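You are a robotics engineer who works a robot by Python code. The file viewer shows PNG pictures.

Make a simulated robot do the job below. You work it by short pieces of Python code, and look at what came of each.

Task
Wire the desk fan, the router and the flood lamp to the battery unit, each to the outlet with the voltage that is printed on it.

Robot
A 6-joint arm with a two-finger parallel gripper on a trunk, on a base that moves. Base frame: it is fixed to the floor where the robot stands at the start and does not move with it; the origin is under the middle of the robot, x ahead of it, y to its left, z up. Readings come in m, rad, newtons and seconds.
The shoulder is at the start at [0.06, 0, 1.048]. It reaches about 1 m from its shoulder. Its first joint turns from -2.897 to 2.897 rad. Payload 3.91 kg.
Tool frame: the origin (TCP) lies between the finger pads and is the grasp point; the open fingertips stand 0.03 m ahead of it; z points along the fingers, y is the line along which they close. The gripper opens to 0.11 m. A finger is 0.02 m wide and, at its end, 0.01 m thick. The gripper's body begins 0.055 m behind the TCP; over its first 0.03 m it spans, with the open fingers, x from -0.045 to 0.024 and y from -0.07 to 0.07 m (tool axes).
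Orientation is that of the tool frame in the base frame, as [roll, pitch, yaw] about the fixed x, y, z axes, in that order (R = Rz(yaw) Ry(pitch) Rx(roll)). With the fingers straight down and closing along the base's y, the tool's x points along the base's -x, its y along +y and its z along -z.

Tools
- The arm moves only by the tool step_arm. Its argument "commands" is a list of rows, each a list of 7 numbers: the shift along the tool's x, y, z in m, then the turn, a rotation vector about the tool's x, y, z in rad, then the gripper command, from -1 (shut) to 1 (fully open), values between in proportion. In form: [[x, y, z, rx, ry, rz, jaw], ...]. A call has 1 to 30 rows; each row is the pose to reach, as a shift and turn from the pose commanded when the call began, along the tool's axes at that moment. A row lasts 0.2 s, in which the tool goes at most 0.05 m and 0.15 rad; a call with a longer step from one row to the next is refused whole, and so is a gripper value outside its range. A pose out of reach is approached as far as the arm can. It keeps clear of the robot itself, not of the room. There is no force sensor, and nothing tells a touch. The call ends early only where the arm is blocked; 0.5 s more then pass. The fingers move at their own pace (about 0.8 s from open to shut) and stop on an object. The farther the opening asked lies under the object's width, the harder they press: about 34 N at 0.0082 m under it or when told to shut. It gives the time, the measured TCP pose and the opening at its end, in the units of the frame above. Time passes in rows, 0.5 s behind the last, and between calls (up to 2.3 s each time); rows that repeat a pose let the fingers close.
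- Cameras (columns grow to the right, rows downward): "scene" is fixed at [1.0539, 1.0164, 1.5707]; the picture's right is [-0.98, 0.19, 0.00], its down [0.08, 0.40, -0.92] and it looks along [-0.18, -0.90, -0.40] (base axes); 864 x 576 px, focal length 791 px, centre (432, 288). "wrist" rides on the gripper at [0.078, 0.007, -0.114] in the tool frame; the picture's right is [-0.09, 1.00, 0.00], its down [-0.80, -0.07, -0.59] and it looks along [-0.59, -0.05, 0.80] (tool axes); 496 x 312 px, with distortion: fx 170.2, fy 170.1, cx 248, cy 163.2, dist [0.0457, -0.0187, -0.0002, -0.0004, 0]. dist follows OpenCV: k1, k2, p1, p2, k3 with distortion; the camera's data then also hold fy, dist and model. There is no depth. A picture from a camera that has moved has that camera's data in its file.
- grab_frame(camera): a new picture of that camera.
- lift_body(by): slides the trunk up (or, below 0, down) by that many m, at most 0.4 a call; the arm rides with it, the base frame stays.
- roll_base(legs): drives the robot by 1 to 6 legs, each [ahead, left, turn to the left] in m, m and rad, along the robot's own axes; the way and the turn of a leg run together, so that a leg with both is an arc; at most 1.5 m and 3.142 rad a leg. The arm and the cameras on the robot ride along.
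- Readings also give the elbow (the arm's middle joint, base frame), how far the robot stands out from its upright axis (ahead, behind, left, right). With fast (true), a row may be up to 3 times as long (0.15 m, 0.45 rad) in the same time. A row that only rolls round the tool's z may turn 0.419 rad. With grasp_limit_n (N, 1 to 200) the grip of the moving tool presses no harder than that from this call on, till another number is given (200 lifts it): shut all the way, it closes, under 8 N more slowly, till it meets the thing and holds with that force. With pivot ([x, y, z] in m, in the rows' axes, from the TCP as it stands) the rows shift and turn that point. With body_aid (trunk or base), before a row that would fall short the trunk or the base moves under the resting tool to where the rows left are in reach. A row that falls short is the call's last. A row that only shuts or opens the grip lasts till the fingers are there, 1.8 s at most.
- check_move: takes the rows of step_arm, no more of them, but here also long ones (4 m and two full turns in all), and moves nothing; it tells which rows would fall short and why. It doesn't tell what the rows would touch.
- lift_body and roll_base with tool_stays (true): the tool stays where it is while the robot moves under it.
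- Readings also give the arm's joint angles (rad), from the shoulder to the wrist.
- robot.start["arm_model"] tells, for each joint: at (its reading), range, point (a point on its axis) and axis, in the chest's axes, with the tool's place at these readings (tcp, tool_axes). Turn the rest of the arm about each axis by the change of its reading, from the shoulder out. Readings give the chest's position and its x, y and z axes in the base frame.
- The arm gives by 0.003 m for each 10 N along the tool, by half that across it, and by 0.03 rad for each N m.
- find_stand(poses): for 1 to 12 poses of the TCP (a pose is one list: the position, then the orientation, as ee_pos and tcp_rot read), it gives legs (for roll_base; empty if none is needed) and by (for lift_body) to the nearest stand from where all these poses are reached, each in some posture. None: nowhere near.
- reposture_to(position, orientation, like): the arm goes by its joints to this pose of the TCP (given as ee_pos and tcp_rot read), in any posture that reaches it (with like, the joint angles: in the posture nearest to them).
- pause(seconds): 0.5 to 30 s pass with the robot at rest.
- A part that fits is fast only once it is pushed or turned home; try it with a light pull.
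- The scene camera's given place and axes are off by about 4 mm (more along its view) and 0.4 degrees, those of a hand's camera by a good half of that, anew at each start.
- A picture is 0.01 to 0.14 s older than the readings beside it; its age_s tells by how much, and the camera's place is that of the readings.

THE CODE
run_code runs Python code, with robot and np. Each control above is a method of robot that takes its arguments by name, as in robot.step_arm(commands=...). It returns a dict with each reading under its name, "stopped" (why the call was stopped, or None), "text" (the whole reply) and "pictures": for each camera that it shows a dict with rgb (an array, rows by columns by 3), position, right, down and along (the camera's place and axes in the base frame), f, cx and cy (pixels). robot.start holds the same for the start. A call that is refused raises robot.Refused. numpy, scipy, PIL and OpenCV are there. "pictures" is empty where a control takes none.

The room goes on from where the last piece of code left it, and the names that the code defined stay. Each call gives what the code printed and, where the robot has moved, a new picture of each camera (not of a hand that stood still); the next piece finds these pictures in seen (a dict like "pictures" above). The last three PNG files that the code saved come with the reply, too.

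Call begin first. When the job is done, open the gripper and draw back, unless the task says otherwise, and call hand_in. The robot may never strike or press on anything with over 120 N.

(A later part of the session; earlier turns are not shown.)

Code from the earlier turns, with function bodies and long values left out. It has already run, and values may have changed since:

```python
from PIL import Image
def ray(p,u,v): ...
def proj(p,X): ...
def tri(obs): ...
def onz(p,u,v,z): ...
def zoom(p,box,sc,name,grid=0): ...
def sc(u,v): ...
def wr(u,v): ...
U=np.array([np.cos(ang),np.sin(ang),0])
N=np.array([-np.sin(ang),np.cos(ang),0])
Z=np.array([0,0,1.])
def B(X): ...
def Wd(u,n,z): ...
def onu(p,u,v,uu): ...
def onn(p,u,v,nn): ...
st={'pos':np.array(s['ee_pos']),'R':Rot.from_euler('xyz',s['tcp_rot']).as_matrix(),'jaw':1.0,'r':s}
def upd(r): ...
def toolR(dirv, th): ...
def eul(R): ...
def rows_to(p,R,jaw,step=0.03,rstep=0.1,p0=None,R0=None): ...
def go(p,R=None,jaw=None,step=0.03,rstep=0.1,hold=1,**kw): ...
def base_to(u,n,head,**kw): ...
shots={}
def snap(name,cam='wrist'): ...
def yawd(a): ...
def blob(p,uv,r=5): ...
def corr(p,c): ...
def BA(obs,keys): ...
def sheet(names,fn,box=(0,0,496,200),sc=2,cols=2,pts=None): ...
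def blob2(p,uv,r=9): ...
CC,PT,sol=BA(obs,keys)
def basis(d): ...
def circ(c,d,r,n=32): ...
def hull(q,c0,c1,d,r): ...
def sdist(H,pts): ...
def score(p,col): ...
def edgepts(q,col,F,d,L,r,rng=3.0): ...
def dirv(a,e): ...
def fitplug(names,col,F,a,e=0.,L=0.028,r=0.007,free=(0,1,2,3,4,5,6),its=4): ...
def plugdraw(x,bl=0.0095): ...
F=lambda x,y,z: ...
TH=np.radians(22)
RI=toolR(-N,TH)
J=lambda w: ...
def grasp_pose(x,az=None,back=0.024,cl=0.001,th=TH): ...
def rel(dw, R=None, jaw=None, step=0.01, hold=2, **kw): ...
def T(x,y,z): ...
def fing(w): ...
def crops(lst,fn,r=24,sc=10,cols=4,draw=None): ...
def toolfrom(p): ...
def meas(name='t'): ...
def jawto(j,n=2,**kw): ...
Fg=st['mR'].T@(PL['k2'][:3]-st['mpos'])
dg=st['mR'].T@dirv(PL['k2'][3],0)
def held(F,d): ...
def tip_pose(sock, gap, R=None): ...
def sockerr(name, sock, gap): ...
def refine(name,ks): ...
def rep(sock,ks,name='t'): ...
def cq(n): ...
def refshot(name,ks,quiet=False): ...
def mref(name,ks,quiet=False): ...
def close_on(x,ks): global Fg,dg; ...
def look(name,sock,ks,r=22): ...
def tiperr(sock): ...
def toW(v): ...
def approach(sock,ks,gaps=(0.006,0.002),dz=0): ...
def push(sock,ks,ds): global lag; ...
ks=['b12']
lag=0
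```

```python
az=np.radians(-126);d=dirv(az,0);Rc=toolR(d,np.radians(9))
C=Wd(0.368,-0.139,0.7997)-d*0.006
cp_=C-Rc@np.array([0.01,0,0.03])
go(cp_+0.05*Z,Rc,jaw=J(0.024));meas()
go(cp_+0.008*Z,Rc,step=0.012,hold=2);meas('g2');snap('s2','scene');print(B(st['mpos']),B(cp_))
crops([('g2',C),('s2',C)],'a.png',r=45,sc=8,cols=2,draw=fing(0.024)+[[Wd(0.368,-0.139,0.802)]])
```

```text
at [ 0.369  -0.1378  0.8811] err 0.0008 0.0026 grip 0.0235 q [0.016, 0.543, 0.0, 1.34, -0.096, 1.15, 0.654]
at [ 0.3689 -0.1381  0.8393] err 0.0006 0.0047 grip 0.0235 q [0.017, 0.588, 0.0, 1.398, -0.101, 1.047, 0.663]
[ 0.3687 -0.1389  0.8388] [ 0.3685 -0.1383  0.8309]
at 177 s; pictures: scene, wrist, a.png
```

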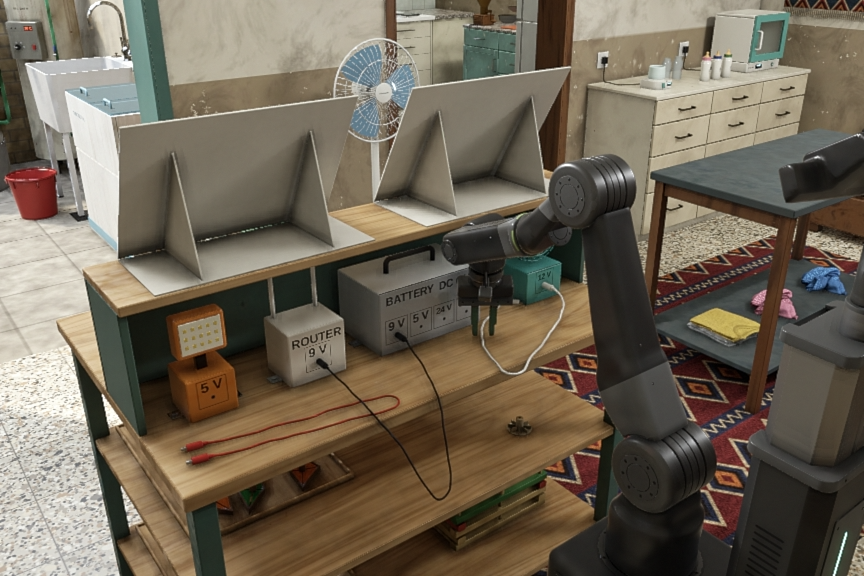

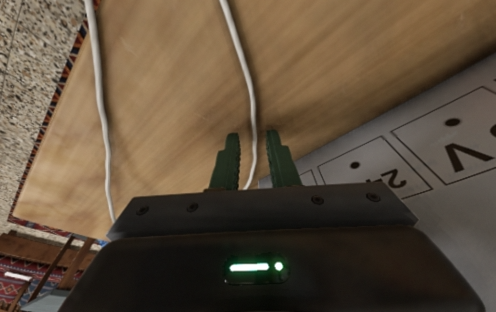

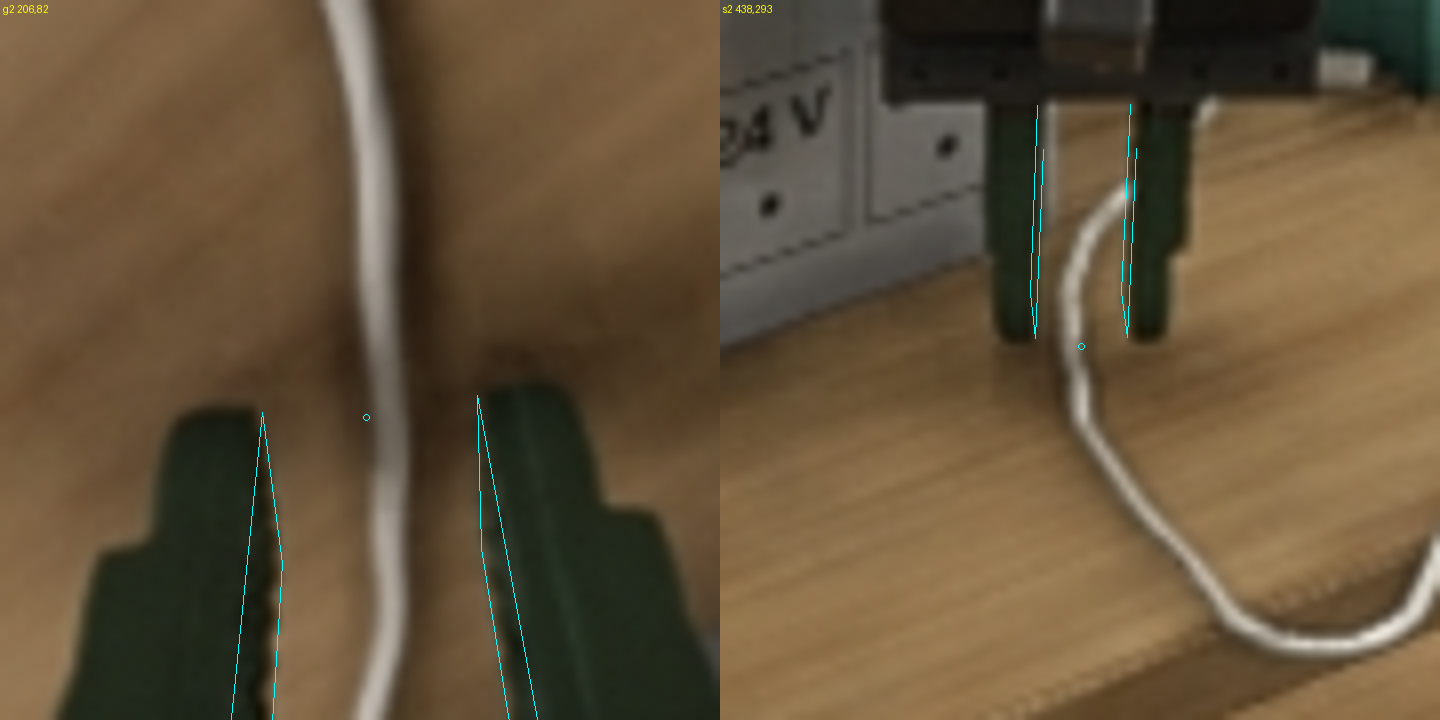

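```python
rel(-0.0082*Z+0.002*st['mR'][:,1],step=0.003,hold=1)
jawto(-1,4,grasp_limit_n=12)
rel(0.012*Z,step=0.006)
rel(toW([0.0,0.06,0.005]),step=0.01);snap('sa','scene')
rel(toW([0.04,0.05,0.0]),step=0.01);meas('c1');snap('sb','scene')
sheet(['sa','sb'],'a.png',box=(400,250,620,450),sc=4)
```

```text
at [ 0.37   -0.1388  0.8309] grip 0.0235
grip 0.0031
at [ 0.3707 -0.1392  0.8441] grip 0.0031
at [ 0.3689 -0.0789  0.8485] grip 0.0031
at [ 0.409  -0.0288  0.8487] grip 0.0031
at 186 s; pictures: scene, wrist, a.png
```

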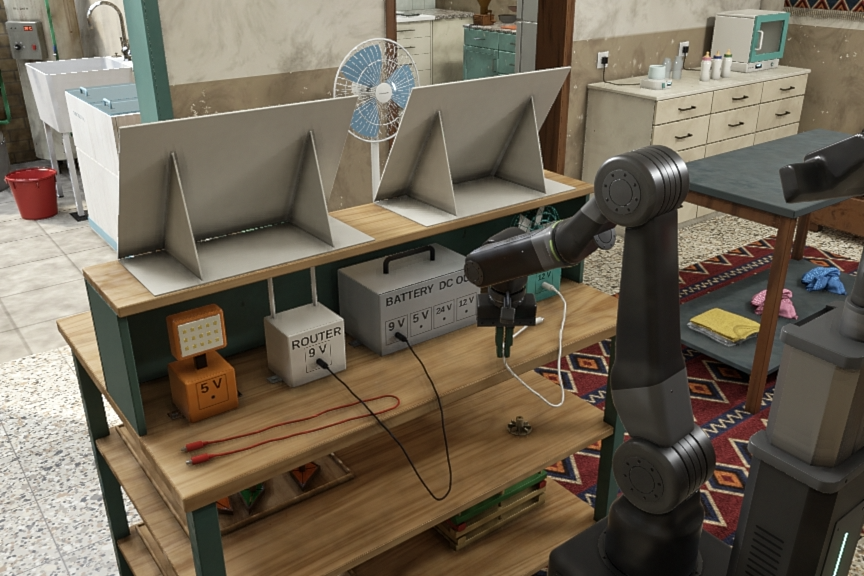

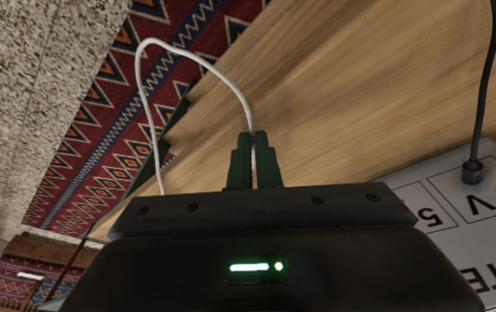

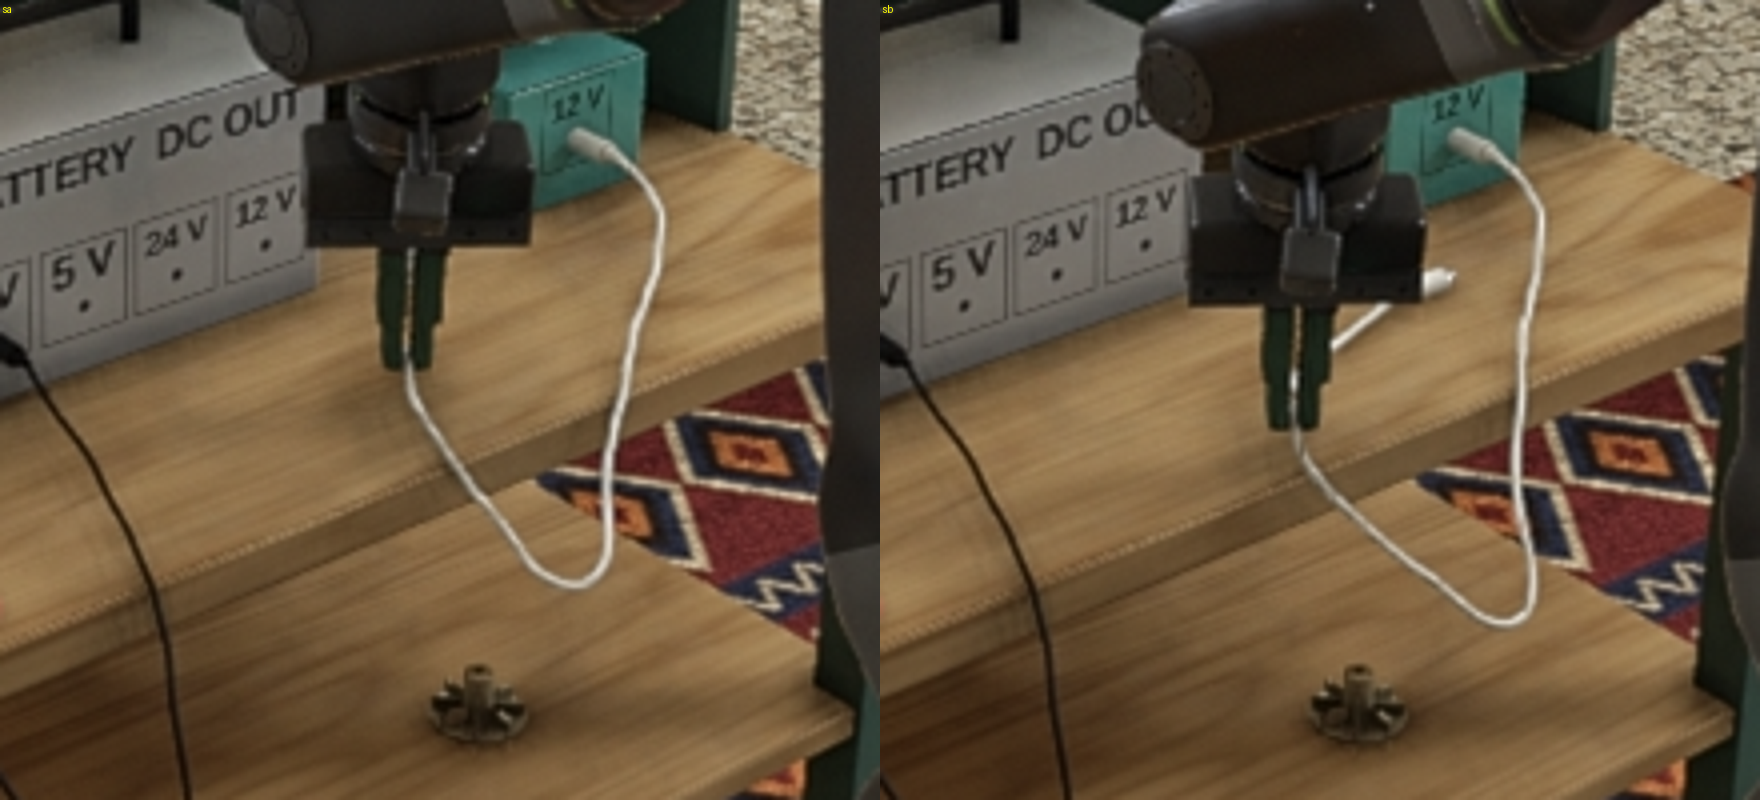

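```python
rel(toW([0.012,-0.012,-0.0155]),step=0.005)
jawto(J(0.03),3,grasp_limit_n=200)
rel(0.06*Z,step=0.012)
go(Wd(0.33,-0.10,0.90),RI,hold=2);mref('c6',['b5','b24'])
go(Wd(0.24,-0.12,0.90),RI,hold=2);mref('c7',['b24','b12','b5'])
go(Wd(0.28,-0.10,0.89),toolR(yawd(-70),TH),hold=2);meas('c8');snap('sc8','scene')
sheet(['c6','c7','c8'],'a.png');zoom(shots['sc8'],(440,250,600,400),5,'b.png')
```

```text
at [ 0.423  -0.0411  0.8341] grip 0.0031
grip 0.0303
at [ 0.4213 -0.0396  0.8937] grip 0.0303
at [ 0.3307 -0.1022  0.9002] err 0.0023 0.0046 grip 0.0303 q [0.147, 0.379, 0.0, 1.525, 0.063, 0.874, -0.173]
c6 ref ['b5', 'b24'] [ 0.2  0.1 -0.1  0.  -0.   0. ] res 0.13
at [ 0.2389 -0.1183  0.8998] err 0.0020 0.0026 grip 0.0303 q [0.333, 0.482, 0.0, 1.365, 0.141, 0.951, -0.389]
c7 ref ['b24', 'b12', 'b5'] [ 0.   0.4 -0.1  0.2 -0.2  0.1] res 0.17
at [ 0.2819 -0.1     0.8915] err 0.0024 0.0043 grip 0.0303 q [0.098, 0.487, 0.0, 1.487, -0.405, 1.056, 1.309]
at 198 s; pictures: scene, wrist, a.png, b.png
```

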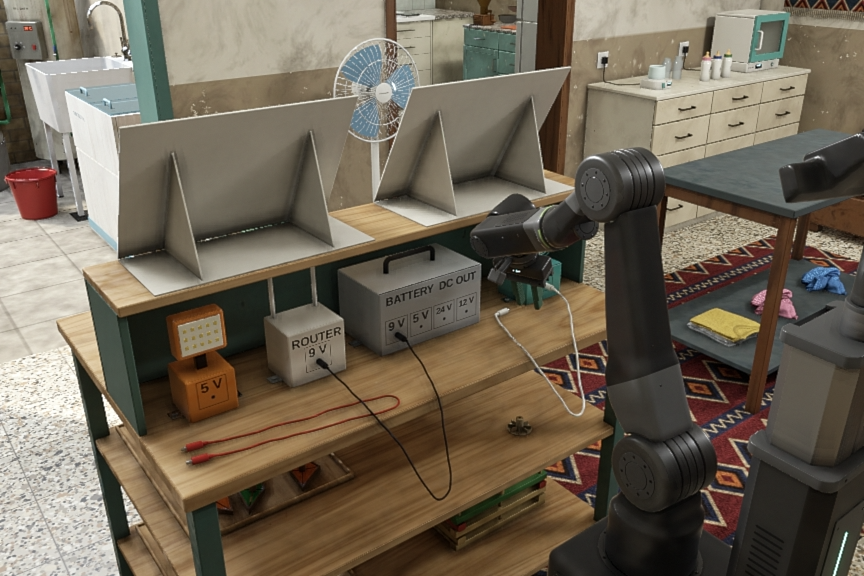

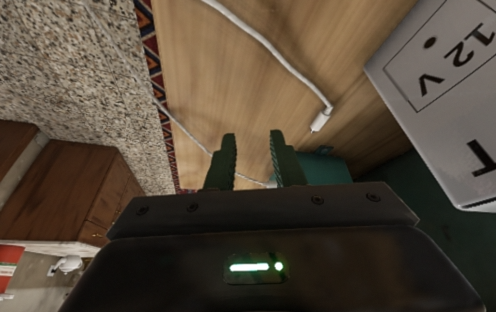

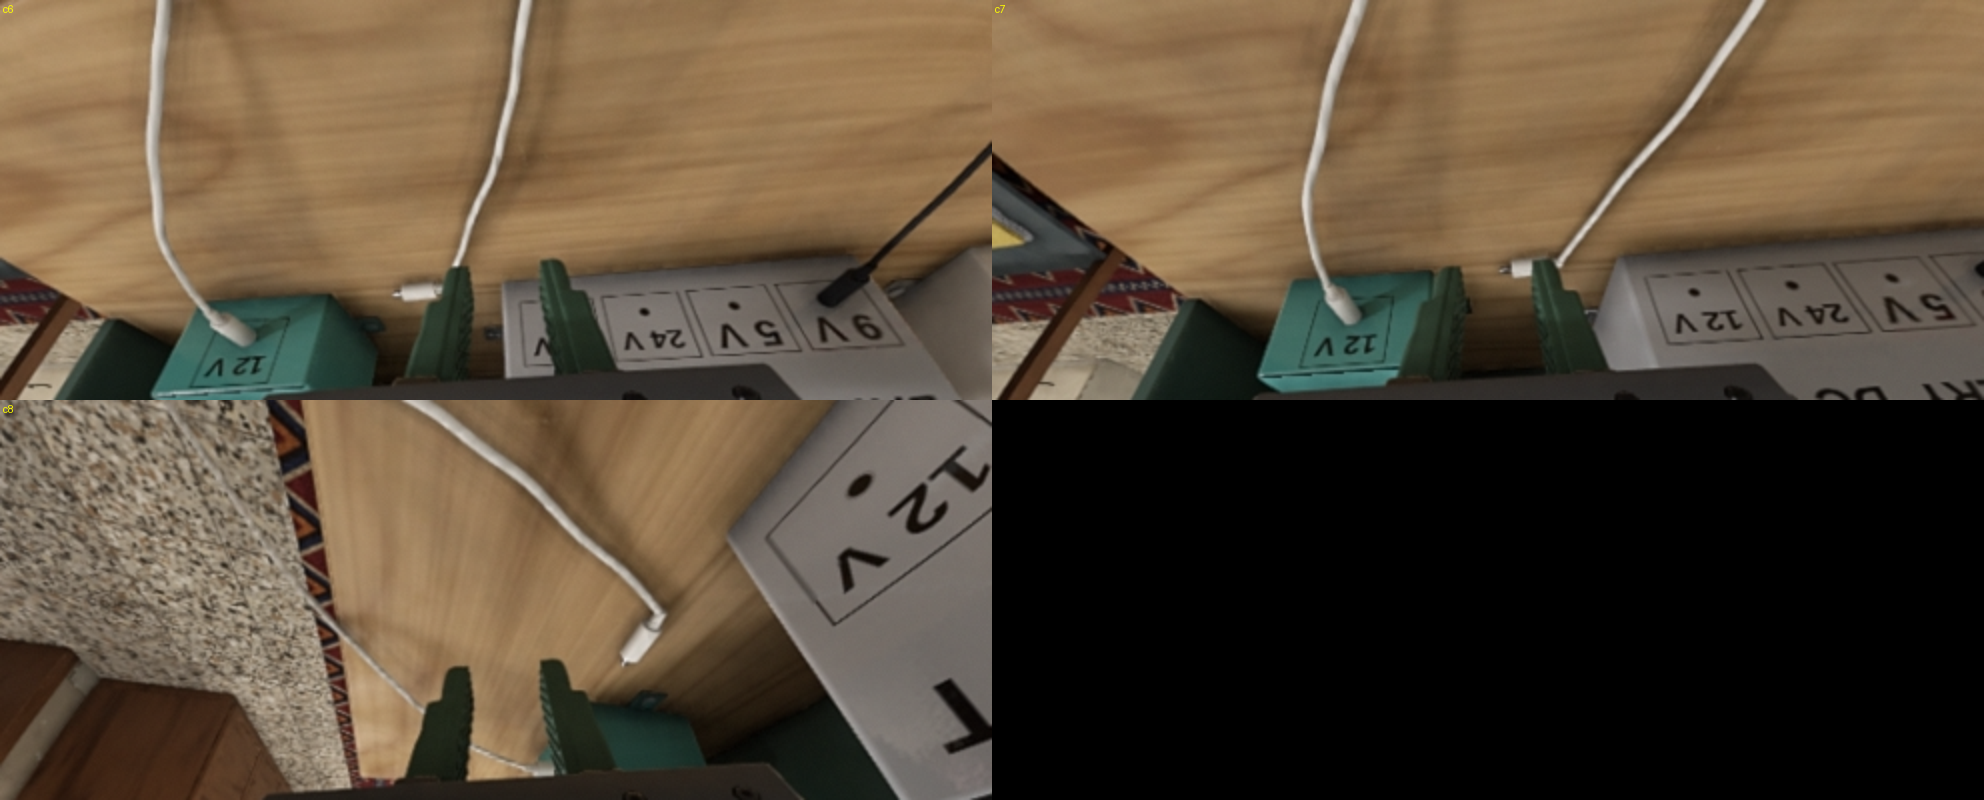

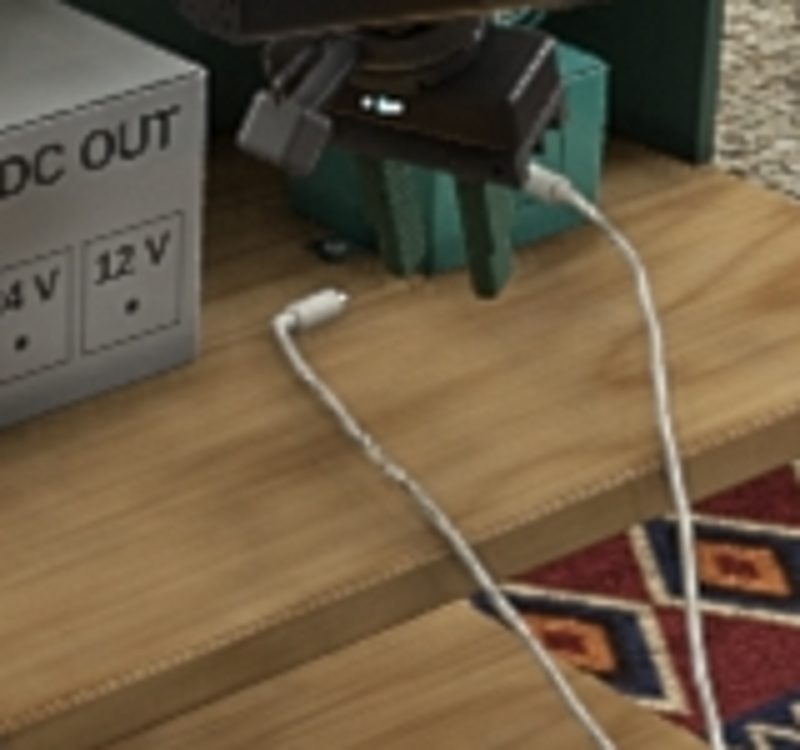

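```python
refshot('c8',['b12'])
def curve3(n1,pts1,n2,pts2):
    # intersect rays of view 1 with polyline of view 2
    out=[];P2=np.array(pts2,float);t=np.linspace(0,len(P2)-1,300);P2=np.stack([np.interp(t,np.arange(len(P2)),P2[:,i]) for i in(0,1)],1)
    for uv in pts1:
        best=min((( (lambda X,r:(r[0],X))(*tri([(cq(n1),*uv),(cq(n2),*w)]))) for w in P2),key=lambda a:a[0]+0.05*abs(a[1][2]-0.805))
        out.append(best[1]);print(B(best[1]),best[0])
    return out
c6p=[(458/2,262/2),(470/2,220/2),(492/2,178/2),(505/2,125/2),(517/2,65/2),(525/2,5/2)]
c8p=[(662/2,215/2),(640/2,188/2),(610/2,162/2),(575/2,130/2),(520/2,75/2),(470/2,40/2),(415/2,3/2)]
cv=curve3('c6',c6p,'c8',c8p)
print(B(onz(cq('c6'),402/2,292/2,.805)),B(onz(cq('c8'),628/2,258/2,.805)),B(onz(cq('c8'),650/2,228/2,.805)))
```

```text
c8 ref ['b12'] [ 0.3 -0.6  0.9 -0.3 -0.1  0. ] res 0.04
[ 0.2976 -0.168   0.8053] 0.0
[ 0.3112 -0.1332  0.8038] 0.0
[ 0.3274 -0.1012  0.8107] 0.0001
[ 0.3356 -0.0755  0.8103] 0.0001
[ 0.3415 -0.0532  0.8104] 0.0003
[ 0.3412 -0.0467  0.7921] 0.0077
[ 0.2481 -0.1974  0.805 ] [ 0.2464 -0.1989  0.805 ] [ 0.2725 -0.1965  0.805 ]
at 198 s; pictures: none, as the robot has not moved
```

```python
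az=np.radians(-113);d=dirv(az,0);Rc=toolR(d,np.radians(9))
C=Wd(0.310,-0.136,0.7997)-d*0.006
cp_=C-Rc@np.array([0.01,0,0.03])
go(cp_+0.05*Z,Rc,jaw=J(0.026));meas()
go(cp_+0.012*Z,Rc,step=0.012,hold=2);meas('g2');print(B(st['mpos']),B(cp_))
crops([('g2',C)],'a.png',r=45,sc=6,cols=1,draw=fing(0.026)+[[Wd(0.310,-0.136,0.804)]])
rel((cp_[2]-st['mpos'][2])*Z,step=0.003,hold=1)
jawto(-1,4,grasp_limit_n=12)
rel(0.004*Z,step=0.004,hold=0)
rel(toW([0.015,0.08,0.0]),step=0.008);meas('c1');snap('sb','scene')
sheet(['sb'],'b.png',box=(400,250,620,450),sc=4,cols=1)
```

```text
at [ 0.31   -0.1357  0.8828] err 0.0020 0.0082 grip 0.0267 q [0.145, 0.557, 0.0, 1.304, -0.04, 1.145, 0.276]
at [ 0.3114 -0.1347  0.8425] err 0.0012 0.0028 grip 0.0267 q [0.138, 0.595, 0.0, 1.368, -0.052, 1.047, 0.291]
[ 0.3126 -0.1342  0.8425] [ 0.3103 -0.1352  0.8309]
at [ 0.311  -0.1354  0.8315] grip 0.0267
grip 0.0034
at [ 0.3124 -0.1333  0.8346] grip 0.0034
at [ 0.3253 -0.0552  0.8341] grip 0.0034
at 209 s; pictures: scene, wrist, a.png, b.png
```

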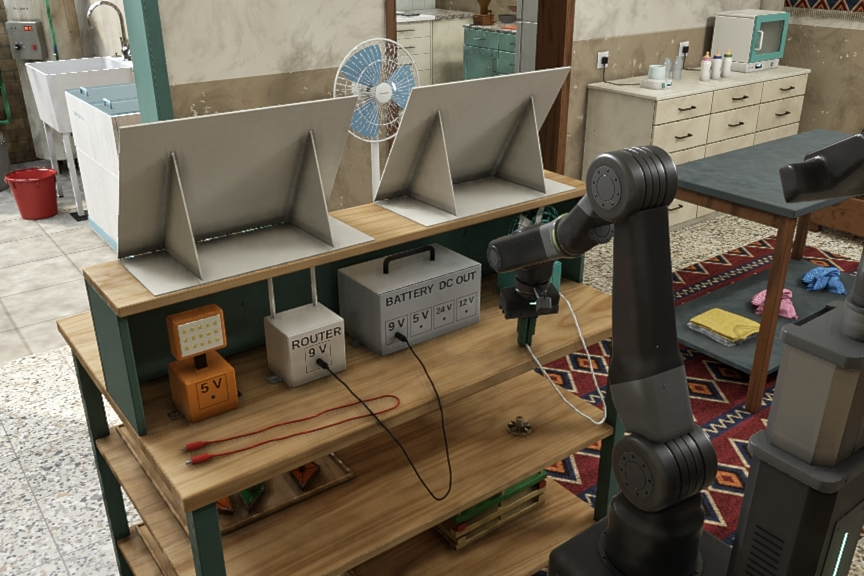

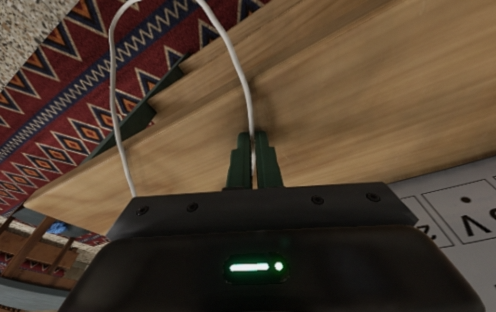

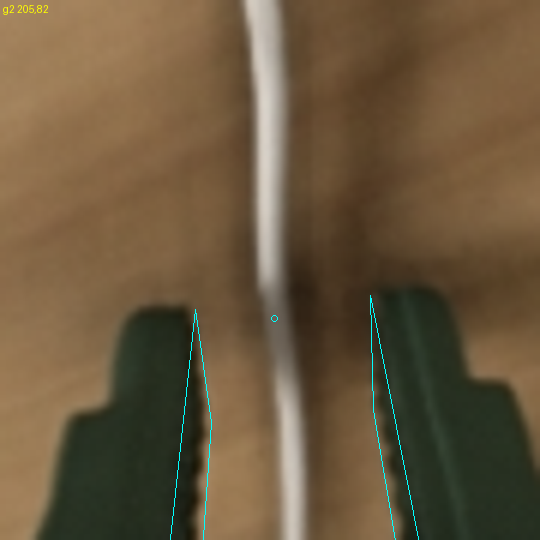

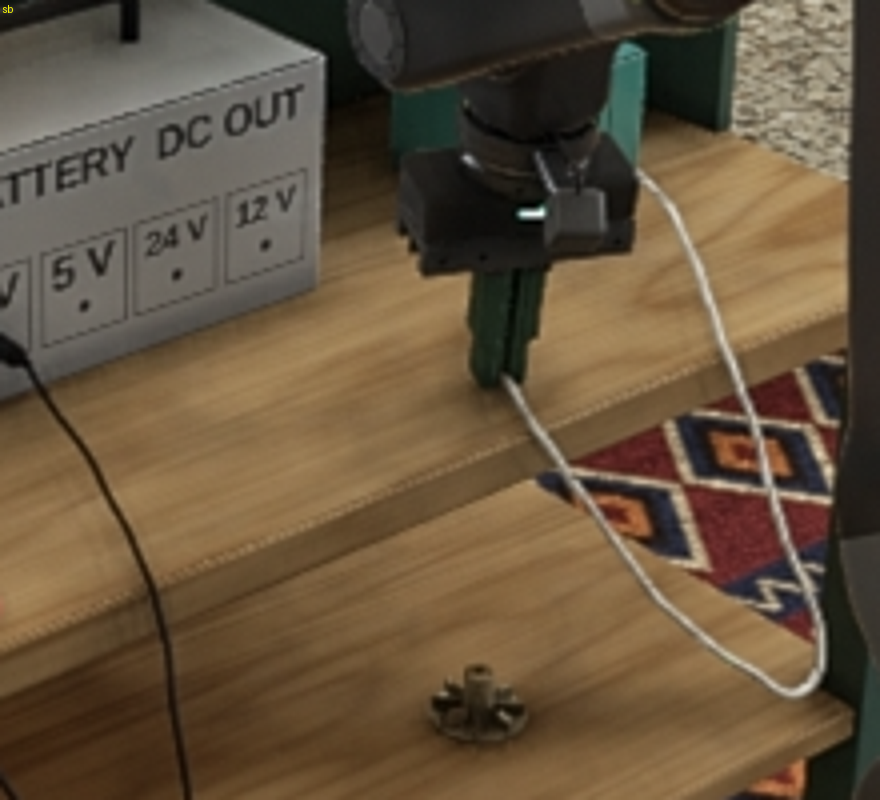

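```python
rel(-0.003*Z,step=0.003,hold=1)
jawto(J(0.008),3,grasp_limit_n=200)
jawto(J(0.03),3)
rel(0.06*Z,step=0.012)
go(Wd(0.35,-0.13,0.90),RI,hold=2);mref('c6',['b5','b24'])
go(Wd(0.24,-0.13,0.90),RI,hold=2);mref('c7',['b24','b12','b5'])
go(Wd(0.28,-0.11,0.89),toolR(yawd(-65),TH),hold=2);mref('c8',['b12']);snap('sc8','scene')
sheet(['c6','c7','c8'],'a.png');zoom(shots['sc8'],(440,250,600,400),5,'b.png')
```

```text
at [ 0.3268 -0.0548  0.8317] grip 0.0034
grip 0.0087
grip 0.0299
at [ 0.3277 -0.0546  0.8921] grip 0.0299
at [ 0.3485 -0.1306  0.8995] err 0.0017 0.0074 grip 0.0299 q [0.098, 0.431, 0.0, 1.459, 0.033, 0.892, -0.101]
c6 ref ['b5', 'b24'] [-0.1 -0.7  0.5 -0.3 -0.2 -0.3] res 0.07
at [ 0.2394 -0.1293  0.9006] err 0.0011 0.0102 grip 0.0299 q [0.33, 0.501, 0.0, 1.332, 0.15, 0.965, -0.389]
c7 ref ['b24', 'b12', 'b5'] [ 0.2 -0.7  0.8 -0.2 -0.7 -0.5] res 0.18
at [ 0.2794 -0.1096  0.8898] err 0.0007 0.0069 grip 0.0299 q [0.103, 0.496, 0.0, 1.477, -0.393, 1.023, 1.222]
c8 ref ['b12'] [ 0.6 -0.2  0.5 -0.2 -0.2  0.1] res 0.03
at 219 s; pictures: scene, wrist, a.png, b.png
```

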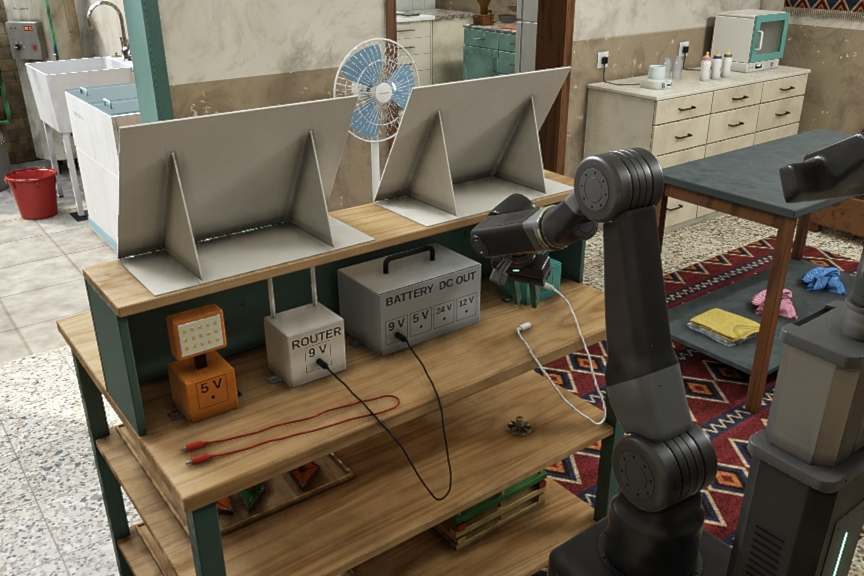

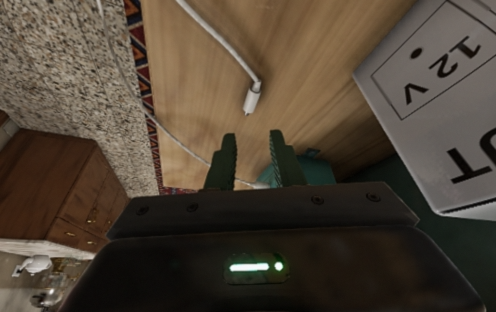

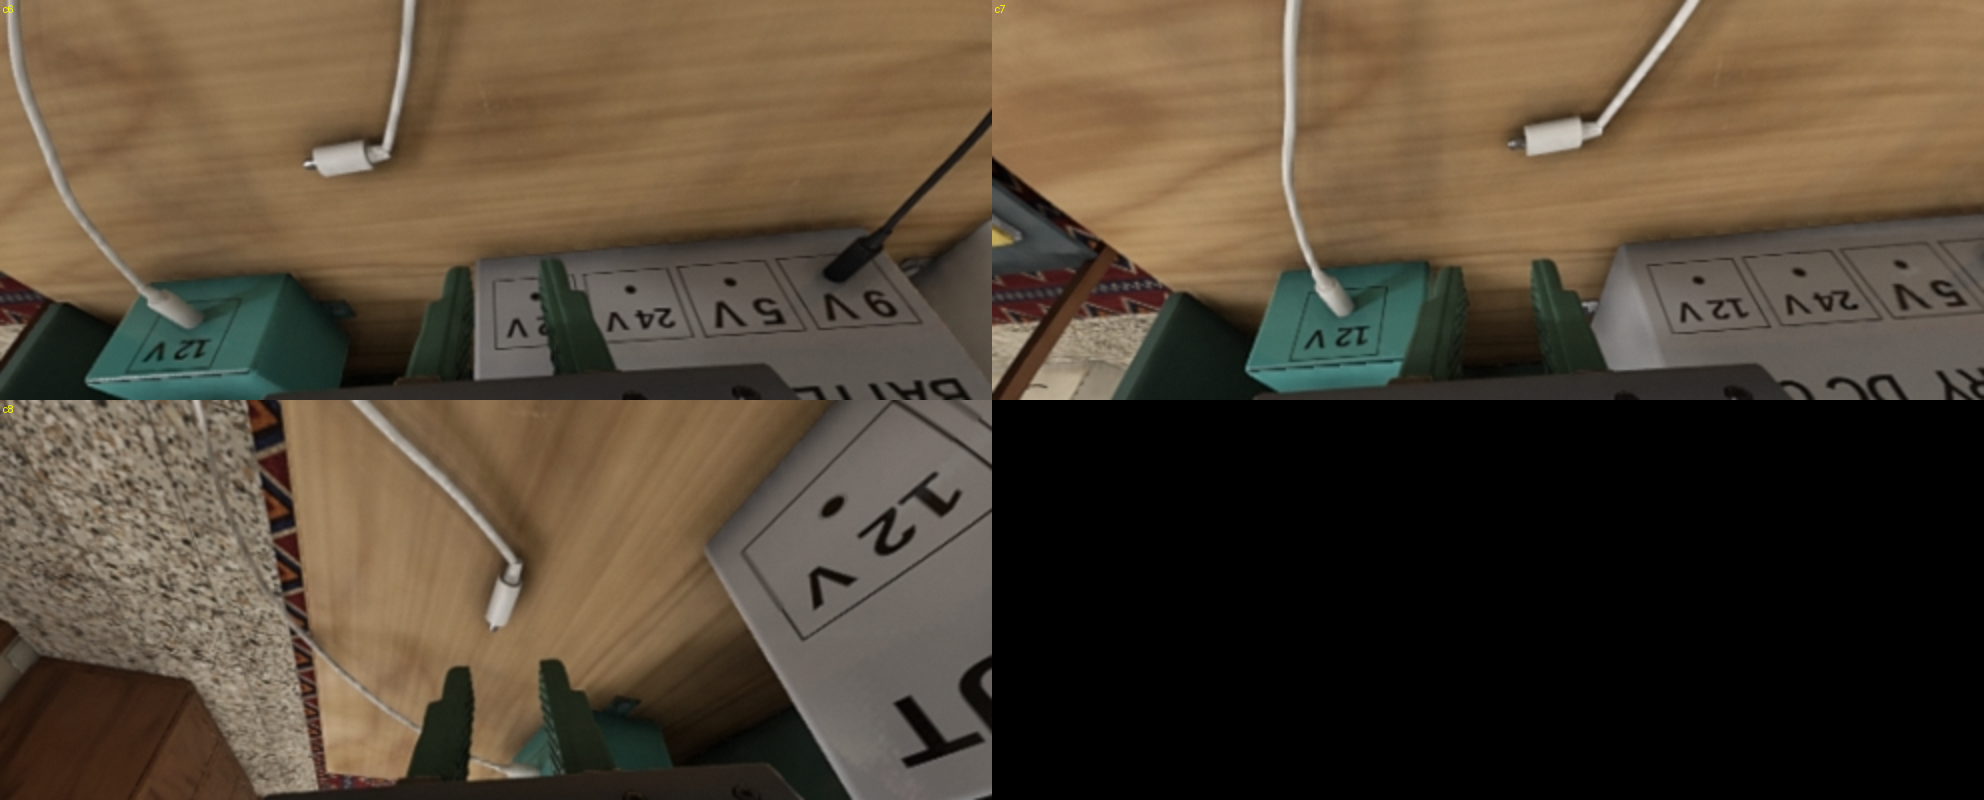

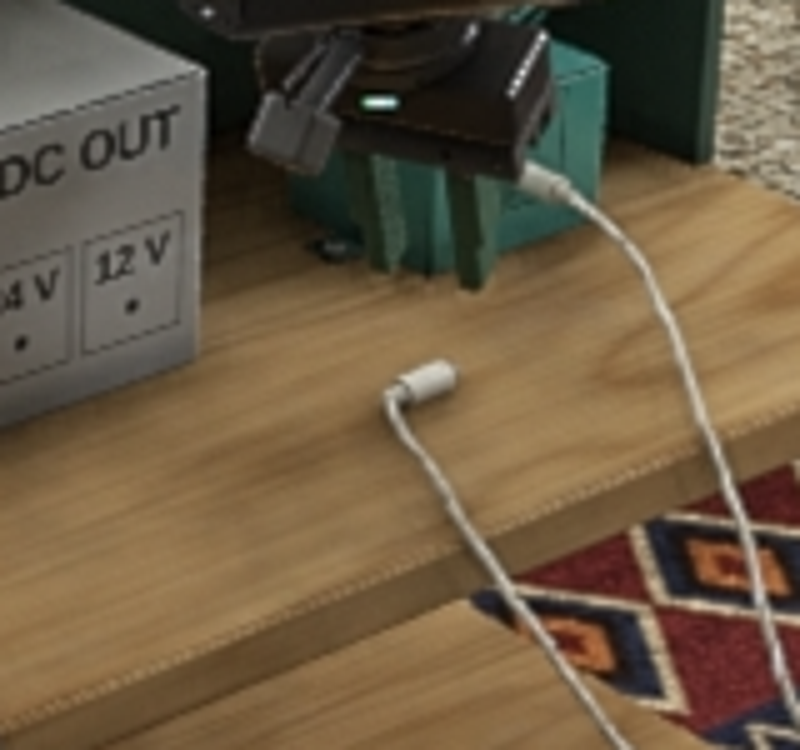

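```python
Fp,r1=tri([(cq('c6'),318/2,162/2),(cq('c7'),(1527-992)/2,141/2),(cq('c8'),496/2,218/2)])
Rp,r2=tri([(cq('c6'),367/2,155/2),(cq('c7'),(1581-992)/2,132/2),(cq('c8'),510/2,179/2)])
print(B(Fp),r1,B(Rp),r2)
d=Fp-Rp;d/=np.linalg.norm(d)
x=fitplug(['c6','c7','c8'],'w',Fp,np.arctan2(d@N,d@U),0,L=.0245,r=.006,free=(0,1,2,3,4))
x=fitplug(['c6','c7','c8'],'w',x[:3],x[3],0,L=.0245,r=.006,free=(0,1,2,3))
crops([(n,x[:3]-0.01*d) for n in ['c6','c7','c8']],'b.png',r=24,sc=8,cols=3,draw=plugdraw(x))
gp,gR=grasp_pose(x)
go(gp+0.03*Z,gR,step=0.015,hold=2);meas()
go(gp+0.012*Z,gR,step=0.012,hold=2);meas('g2');snap('s2','scene');print(B(st['mpos']),B(gp))
crops([('g2',x[:3]),('s2',x[:3])],'a.png',r=35,sc=10,cols=2,draw=plugdraw(x)+fing(0.03))
```

```text
[ 0.2594 -0.1157  0.8058] [0.0007, 0.0002, 0.0006] [ 0.2853 -0.1137  0.8065] [0.0006, 0.0001, 0.0005]
w front [ 0.2597 -0.1157  0.8053] az -173.5 el -5.2 L 0.0245 r 0.0060 res 0.27 [43, 45, 43]
w front [ 0.2596 -0.1153  0.8062] az -175.8 el 0.0 L 0.0245 r 0.0060 res 0.30 [44, 45, 45]
at [ 0.2849 -0.1118  0.8644] err 0.0030 0.0033 grip 0.0299 q [0.075, 0.576, 0.0, 1.438, -0.429, 1.122, 1.613]
at [ 0.2861 -0.1133  0.8422] err 0.0019 0.0073 grip 0.0299 q [0.077, 0.604, 0.0, 1.463, -0.433, 1.082, 1.628]
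[ 0.2854 -0.1119  0.8423] [ 0.2855 -0.1134  0.832 ]
at 222 s; pictures: scene, wrist, b.png, a.png
```

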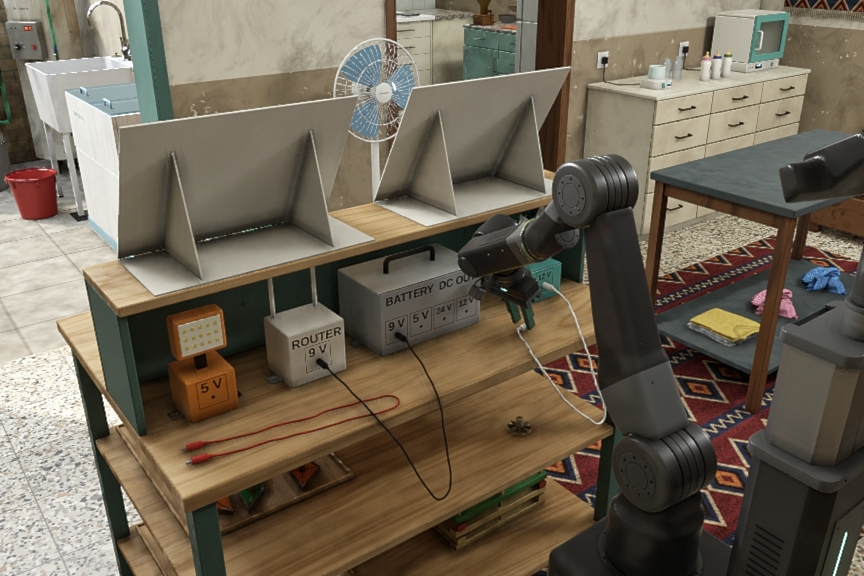

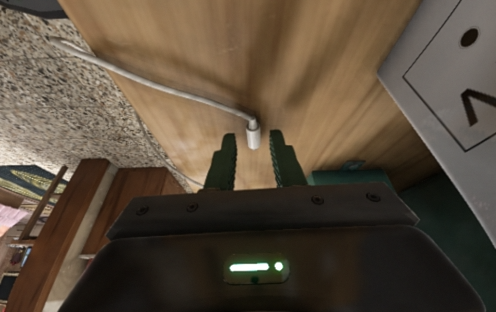

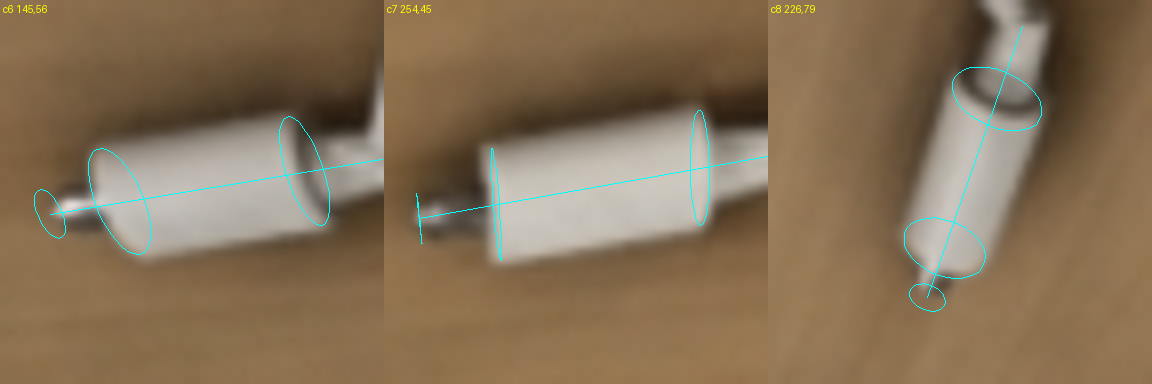

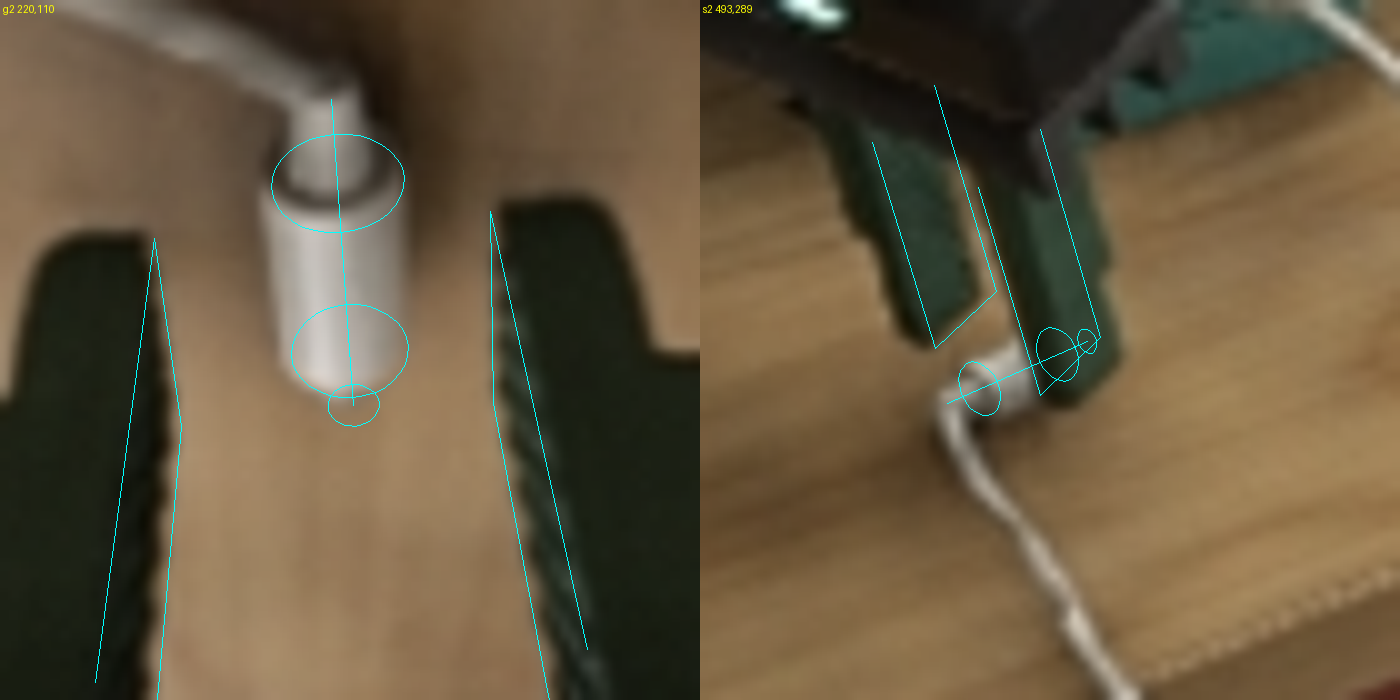

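```python
x=x.copy();x[2]=0.805
rel(toW([0.0,-0.0005,gp[2]+0.0003-0.8423]),step=0.003,hold=1)
close_on(x,[])
rel(0.03*Z);meas('g4')
xh=held(Fg,dg);crops([('g4',xh[:3])],'b.png',r=22,sc=16,cols=1,draw=plugdraw(xh))
go(tip_pose(PT['b12'],0.04),RI,step=0.012,rstep=0.08);meas()
go(tip_pose(PT['b12'],0.014),RI,step=0.008,hold=3)
look('j1',PT['b12'],['b12','b5'])
```

```text
at [ 0.2855 -0.1136  0.8331] grip 0.0299
grip 0.0117
g3 ref [] [0. 0. 0. 0. 0. 0.] res None
grasp at [ 0.285  -0.1126  0.8326]
[-0.0134  0.0009  0.0351] [-0.9282 -0.003   0.3721]
at [ 0.2855 -0.1138  0.8634] grip 0.0117
at [ 0.3645 -0.1232  0.864 ] err 0.0020 0.0059 grip 0.0117 q [0.065, 0.449, 0.0, 1.546, 0.028, 0.785, -0.077]
at [ 0.3648 -0.1486  0.8659] err 0.0016 0.0062 grip 0.0117 q [0.065, 0.494, 0.0, 1.473, 0.035, 0.808, -0.077]
j1 ref ['b12', 'b5'] [-0.4 -0.2  0.1  0.  -0.2 -0.3] res 0.13
tip-sock (u,n,z) mm [-0.7 13.9  0.3] az -90.0 el 0.3
at 231 s; pictures: scene, wrist, b.png, a.png
```

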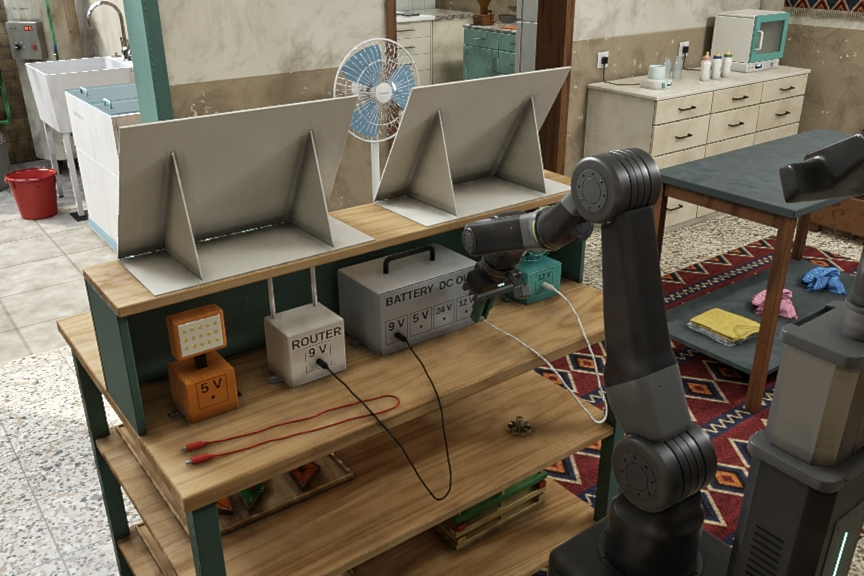

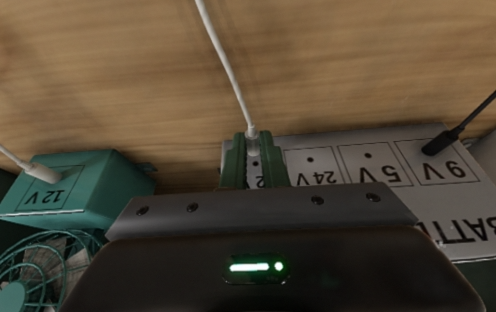

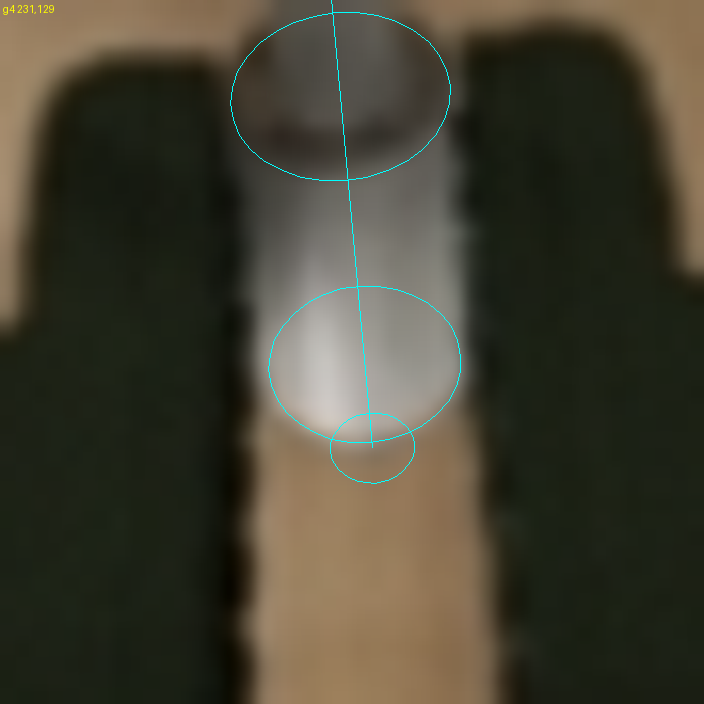

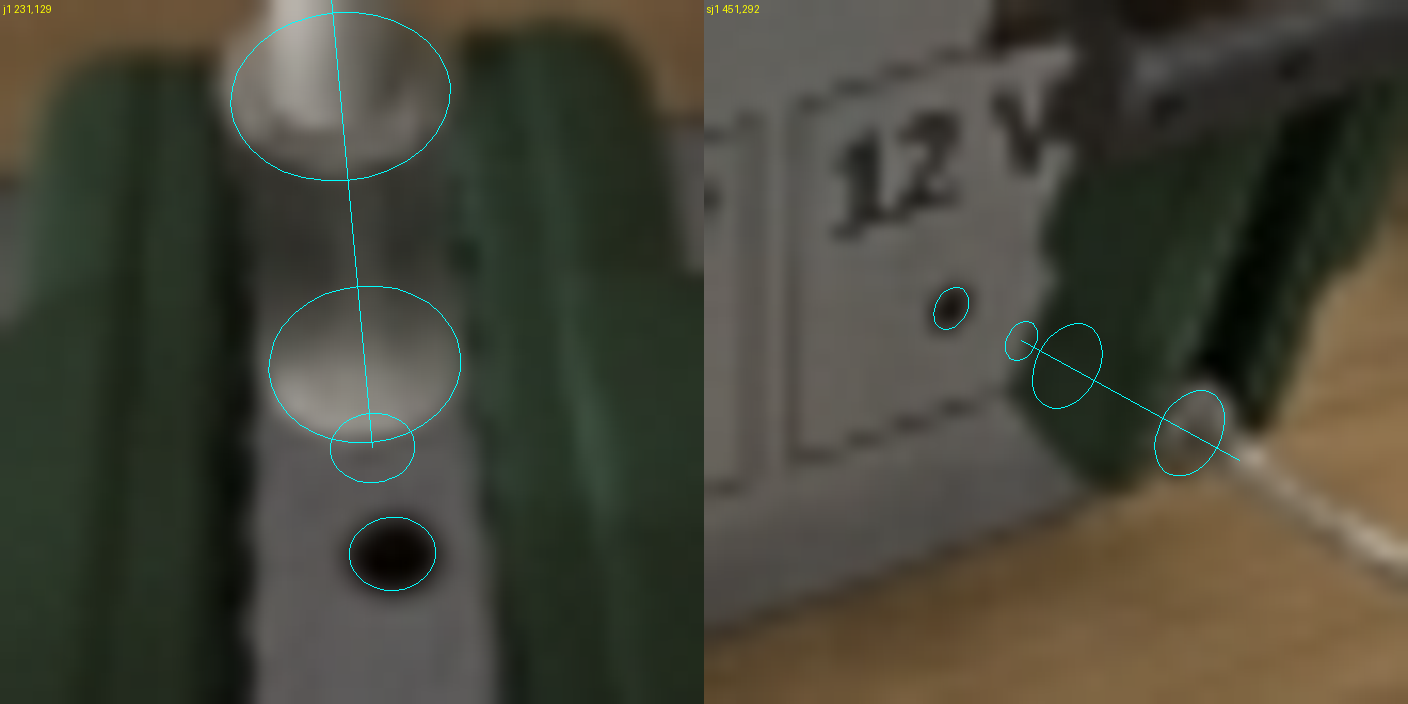

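```python
def insert(sock,kown,ks):
    global lag
    approach(sock,kown+ks,gaps=(0.011,0.009))
    e=tiperr(sock);rel(toW(np.array([0.0002,0.002,0.0002])-e),step=0.002,hold=2)
    look('j2',sock,ks);Image.open('a.png').save('b.png')
    lag=0;push(sock,ks,[-0.003,-0.003,-0.003,-0.003,-0.003,-0.002])
    look('j3',sock,ks)
ks=['b24','b5']
insert(PT['b12'],['b12'],ks)
```

```text
at [ 0.3654 -0.1507  0.8648] grip 0.0117
   tip [-0.1 11.   0.1]
at [ 0.3663 -0.1524  0.8658] grip 0.0117
   tip [0.2 9.7 0.4]
at [ 0.3653 -0.1605  0.8654] grip 0.0117
j2 ref ['b24', 'b5'] [ 0.  -0.1  0.1 -0.1 -0.  -0. ] res 0.03
tip-sock (u,n,z) mm [-0.   2.2  0.6] az -90.0 el 0.2
at [ 0.3654 -0.1625  0.867 ] grip 0.0117
   tip [ 0.  -0.8  1.4] lag 0.0 el 0.42
at [ 0.3655 -0.1647  0.8671] grip 0.0117
   tip [ 0.1 -2.8  1.4] lag 1.0 el 0.14
at [ 0.3654 -0.1671  0.8669] grip 0.0117
   tip [-0.1 -4.9  1.5] lag 2.0 el 0.02
at [ 0.3663 -0.1713  0.8676] grip 0.0117
   tip [ 0.3 -8.5  1.1] lag 1.4 el 0.08
at [ 0.3656 -0.1724  0.867 ] grip 0.0117
   tip [ 0.1 -9.7  1.4] lag 3.1 el -0.13
at [ 0.3656 -0.1726  0.8671] grip 0.0117
   tip [  0.4 -10.4   0.8] lag 4.4 el -0.54
j3 ref ['b24', 'b5'] [-0.2 -0.5  1.  -0.2 -0.2 -0.1] res 0.11
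tip-sock (u,n,z) mm [  0.4 -10.4   0.8] az -90.0 el -0.5
at 242 s; pictures: scene, wrist, b.png, a.png
```

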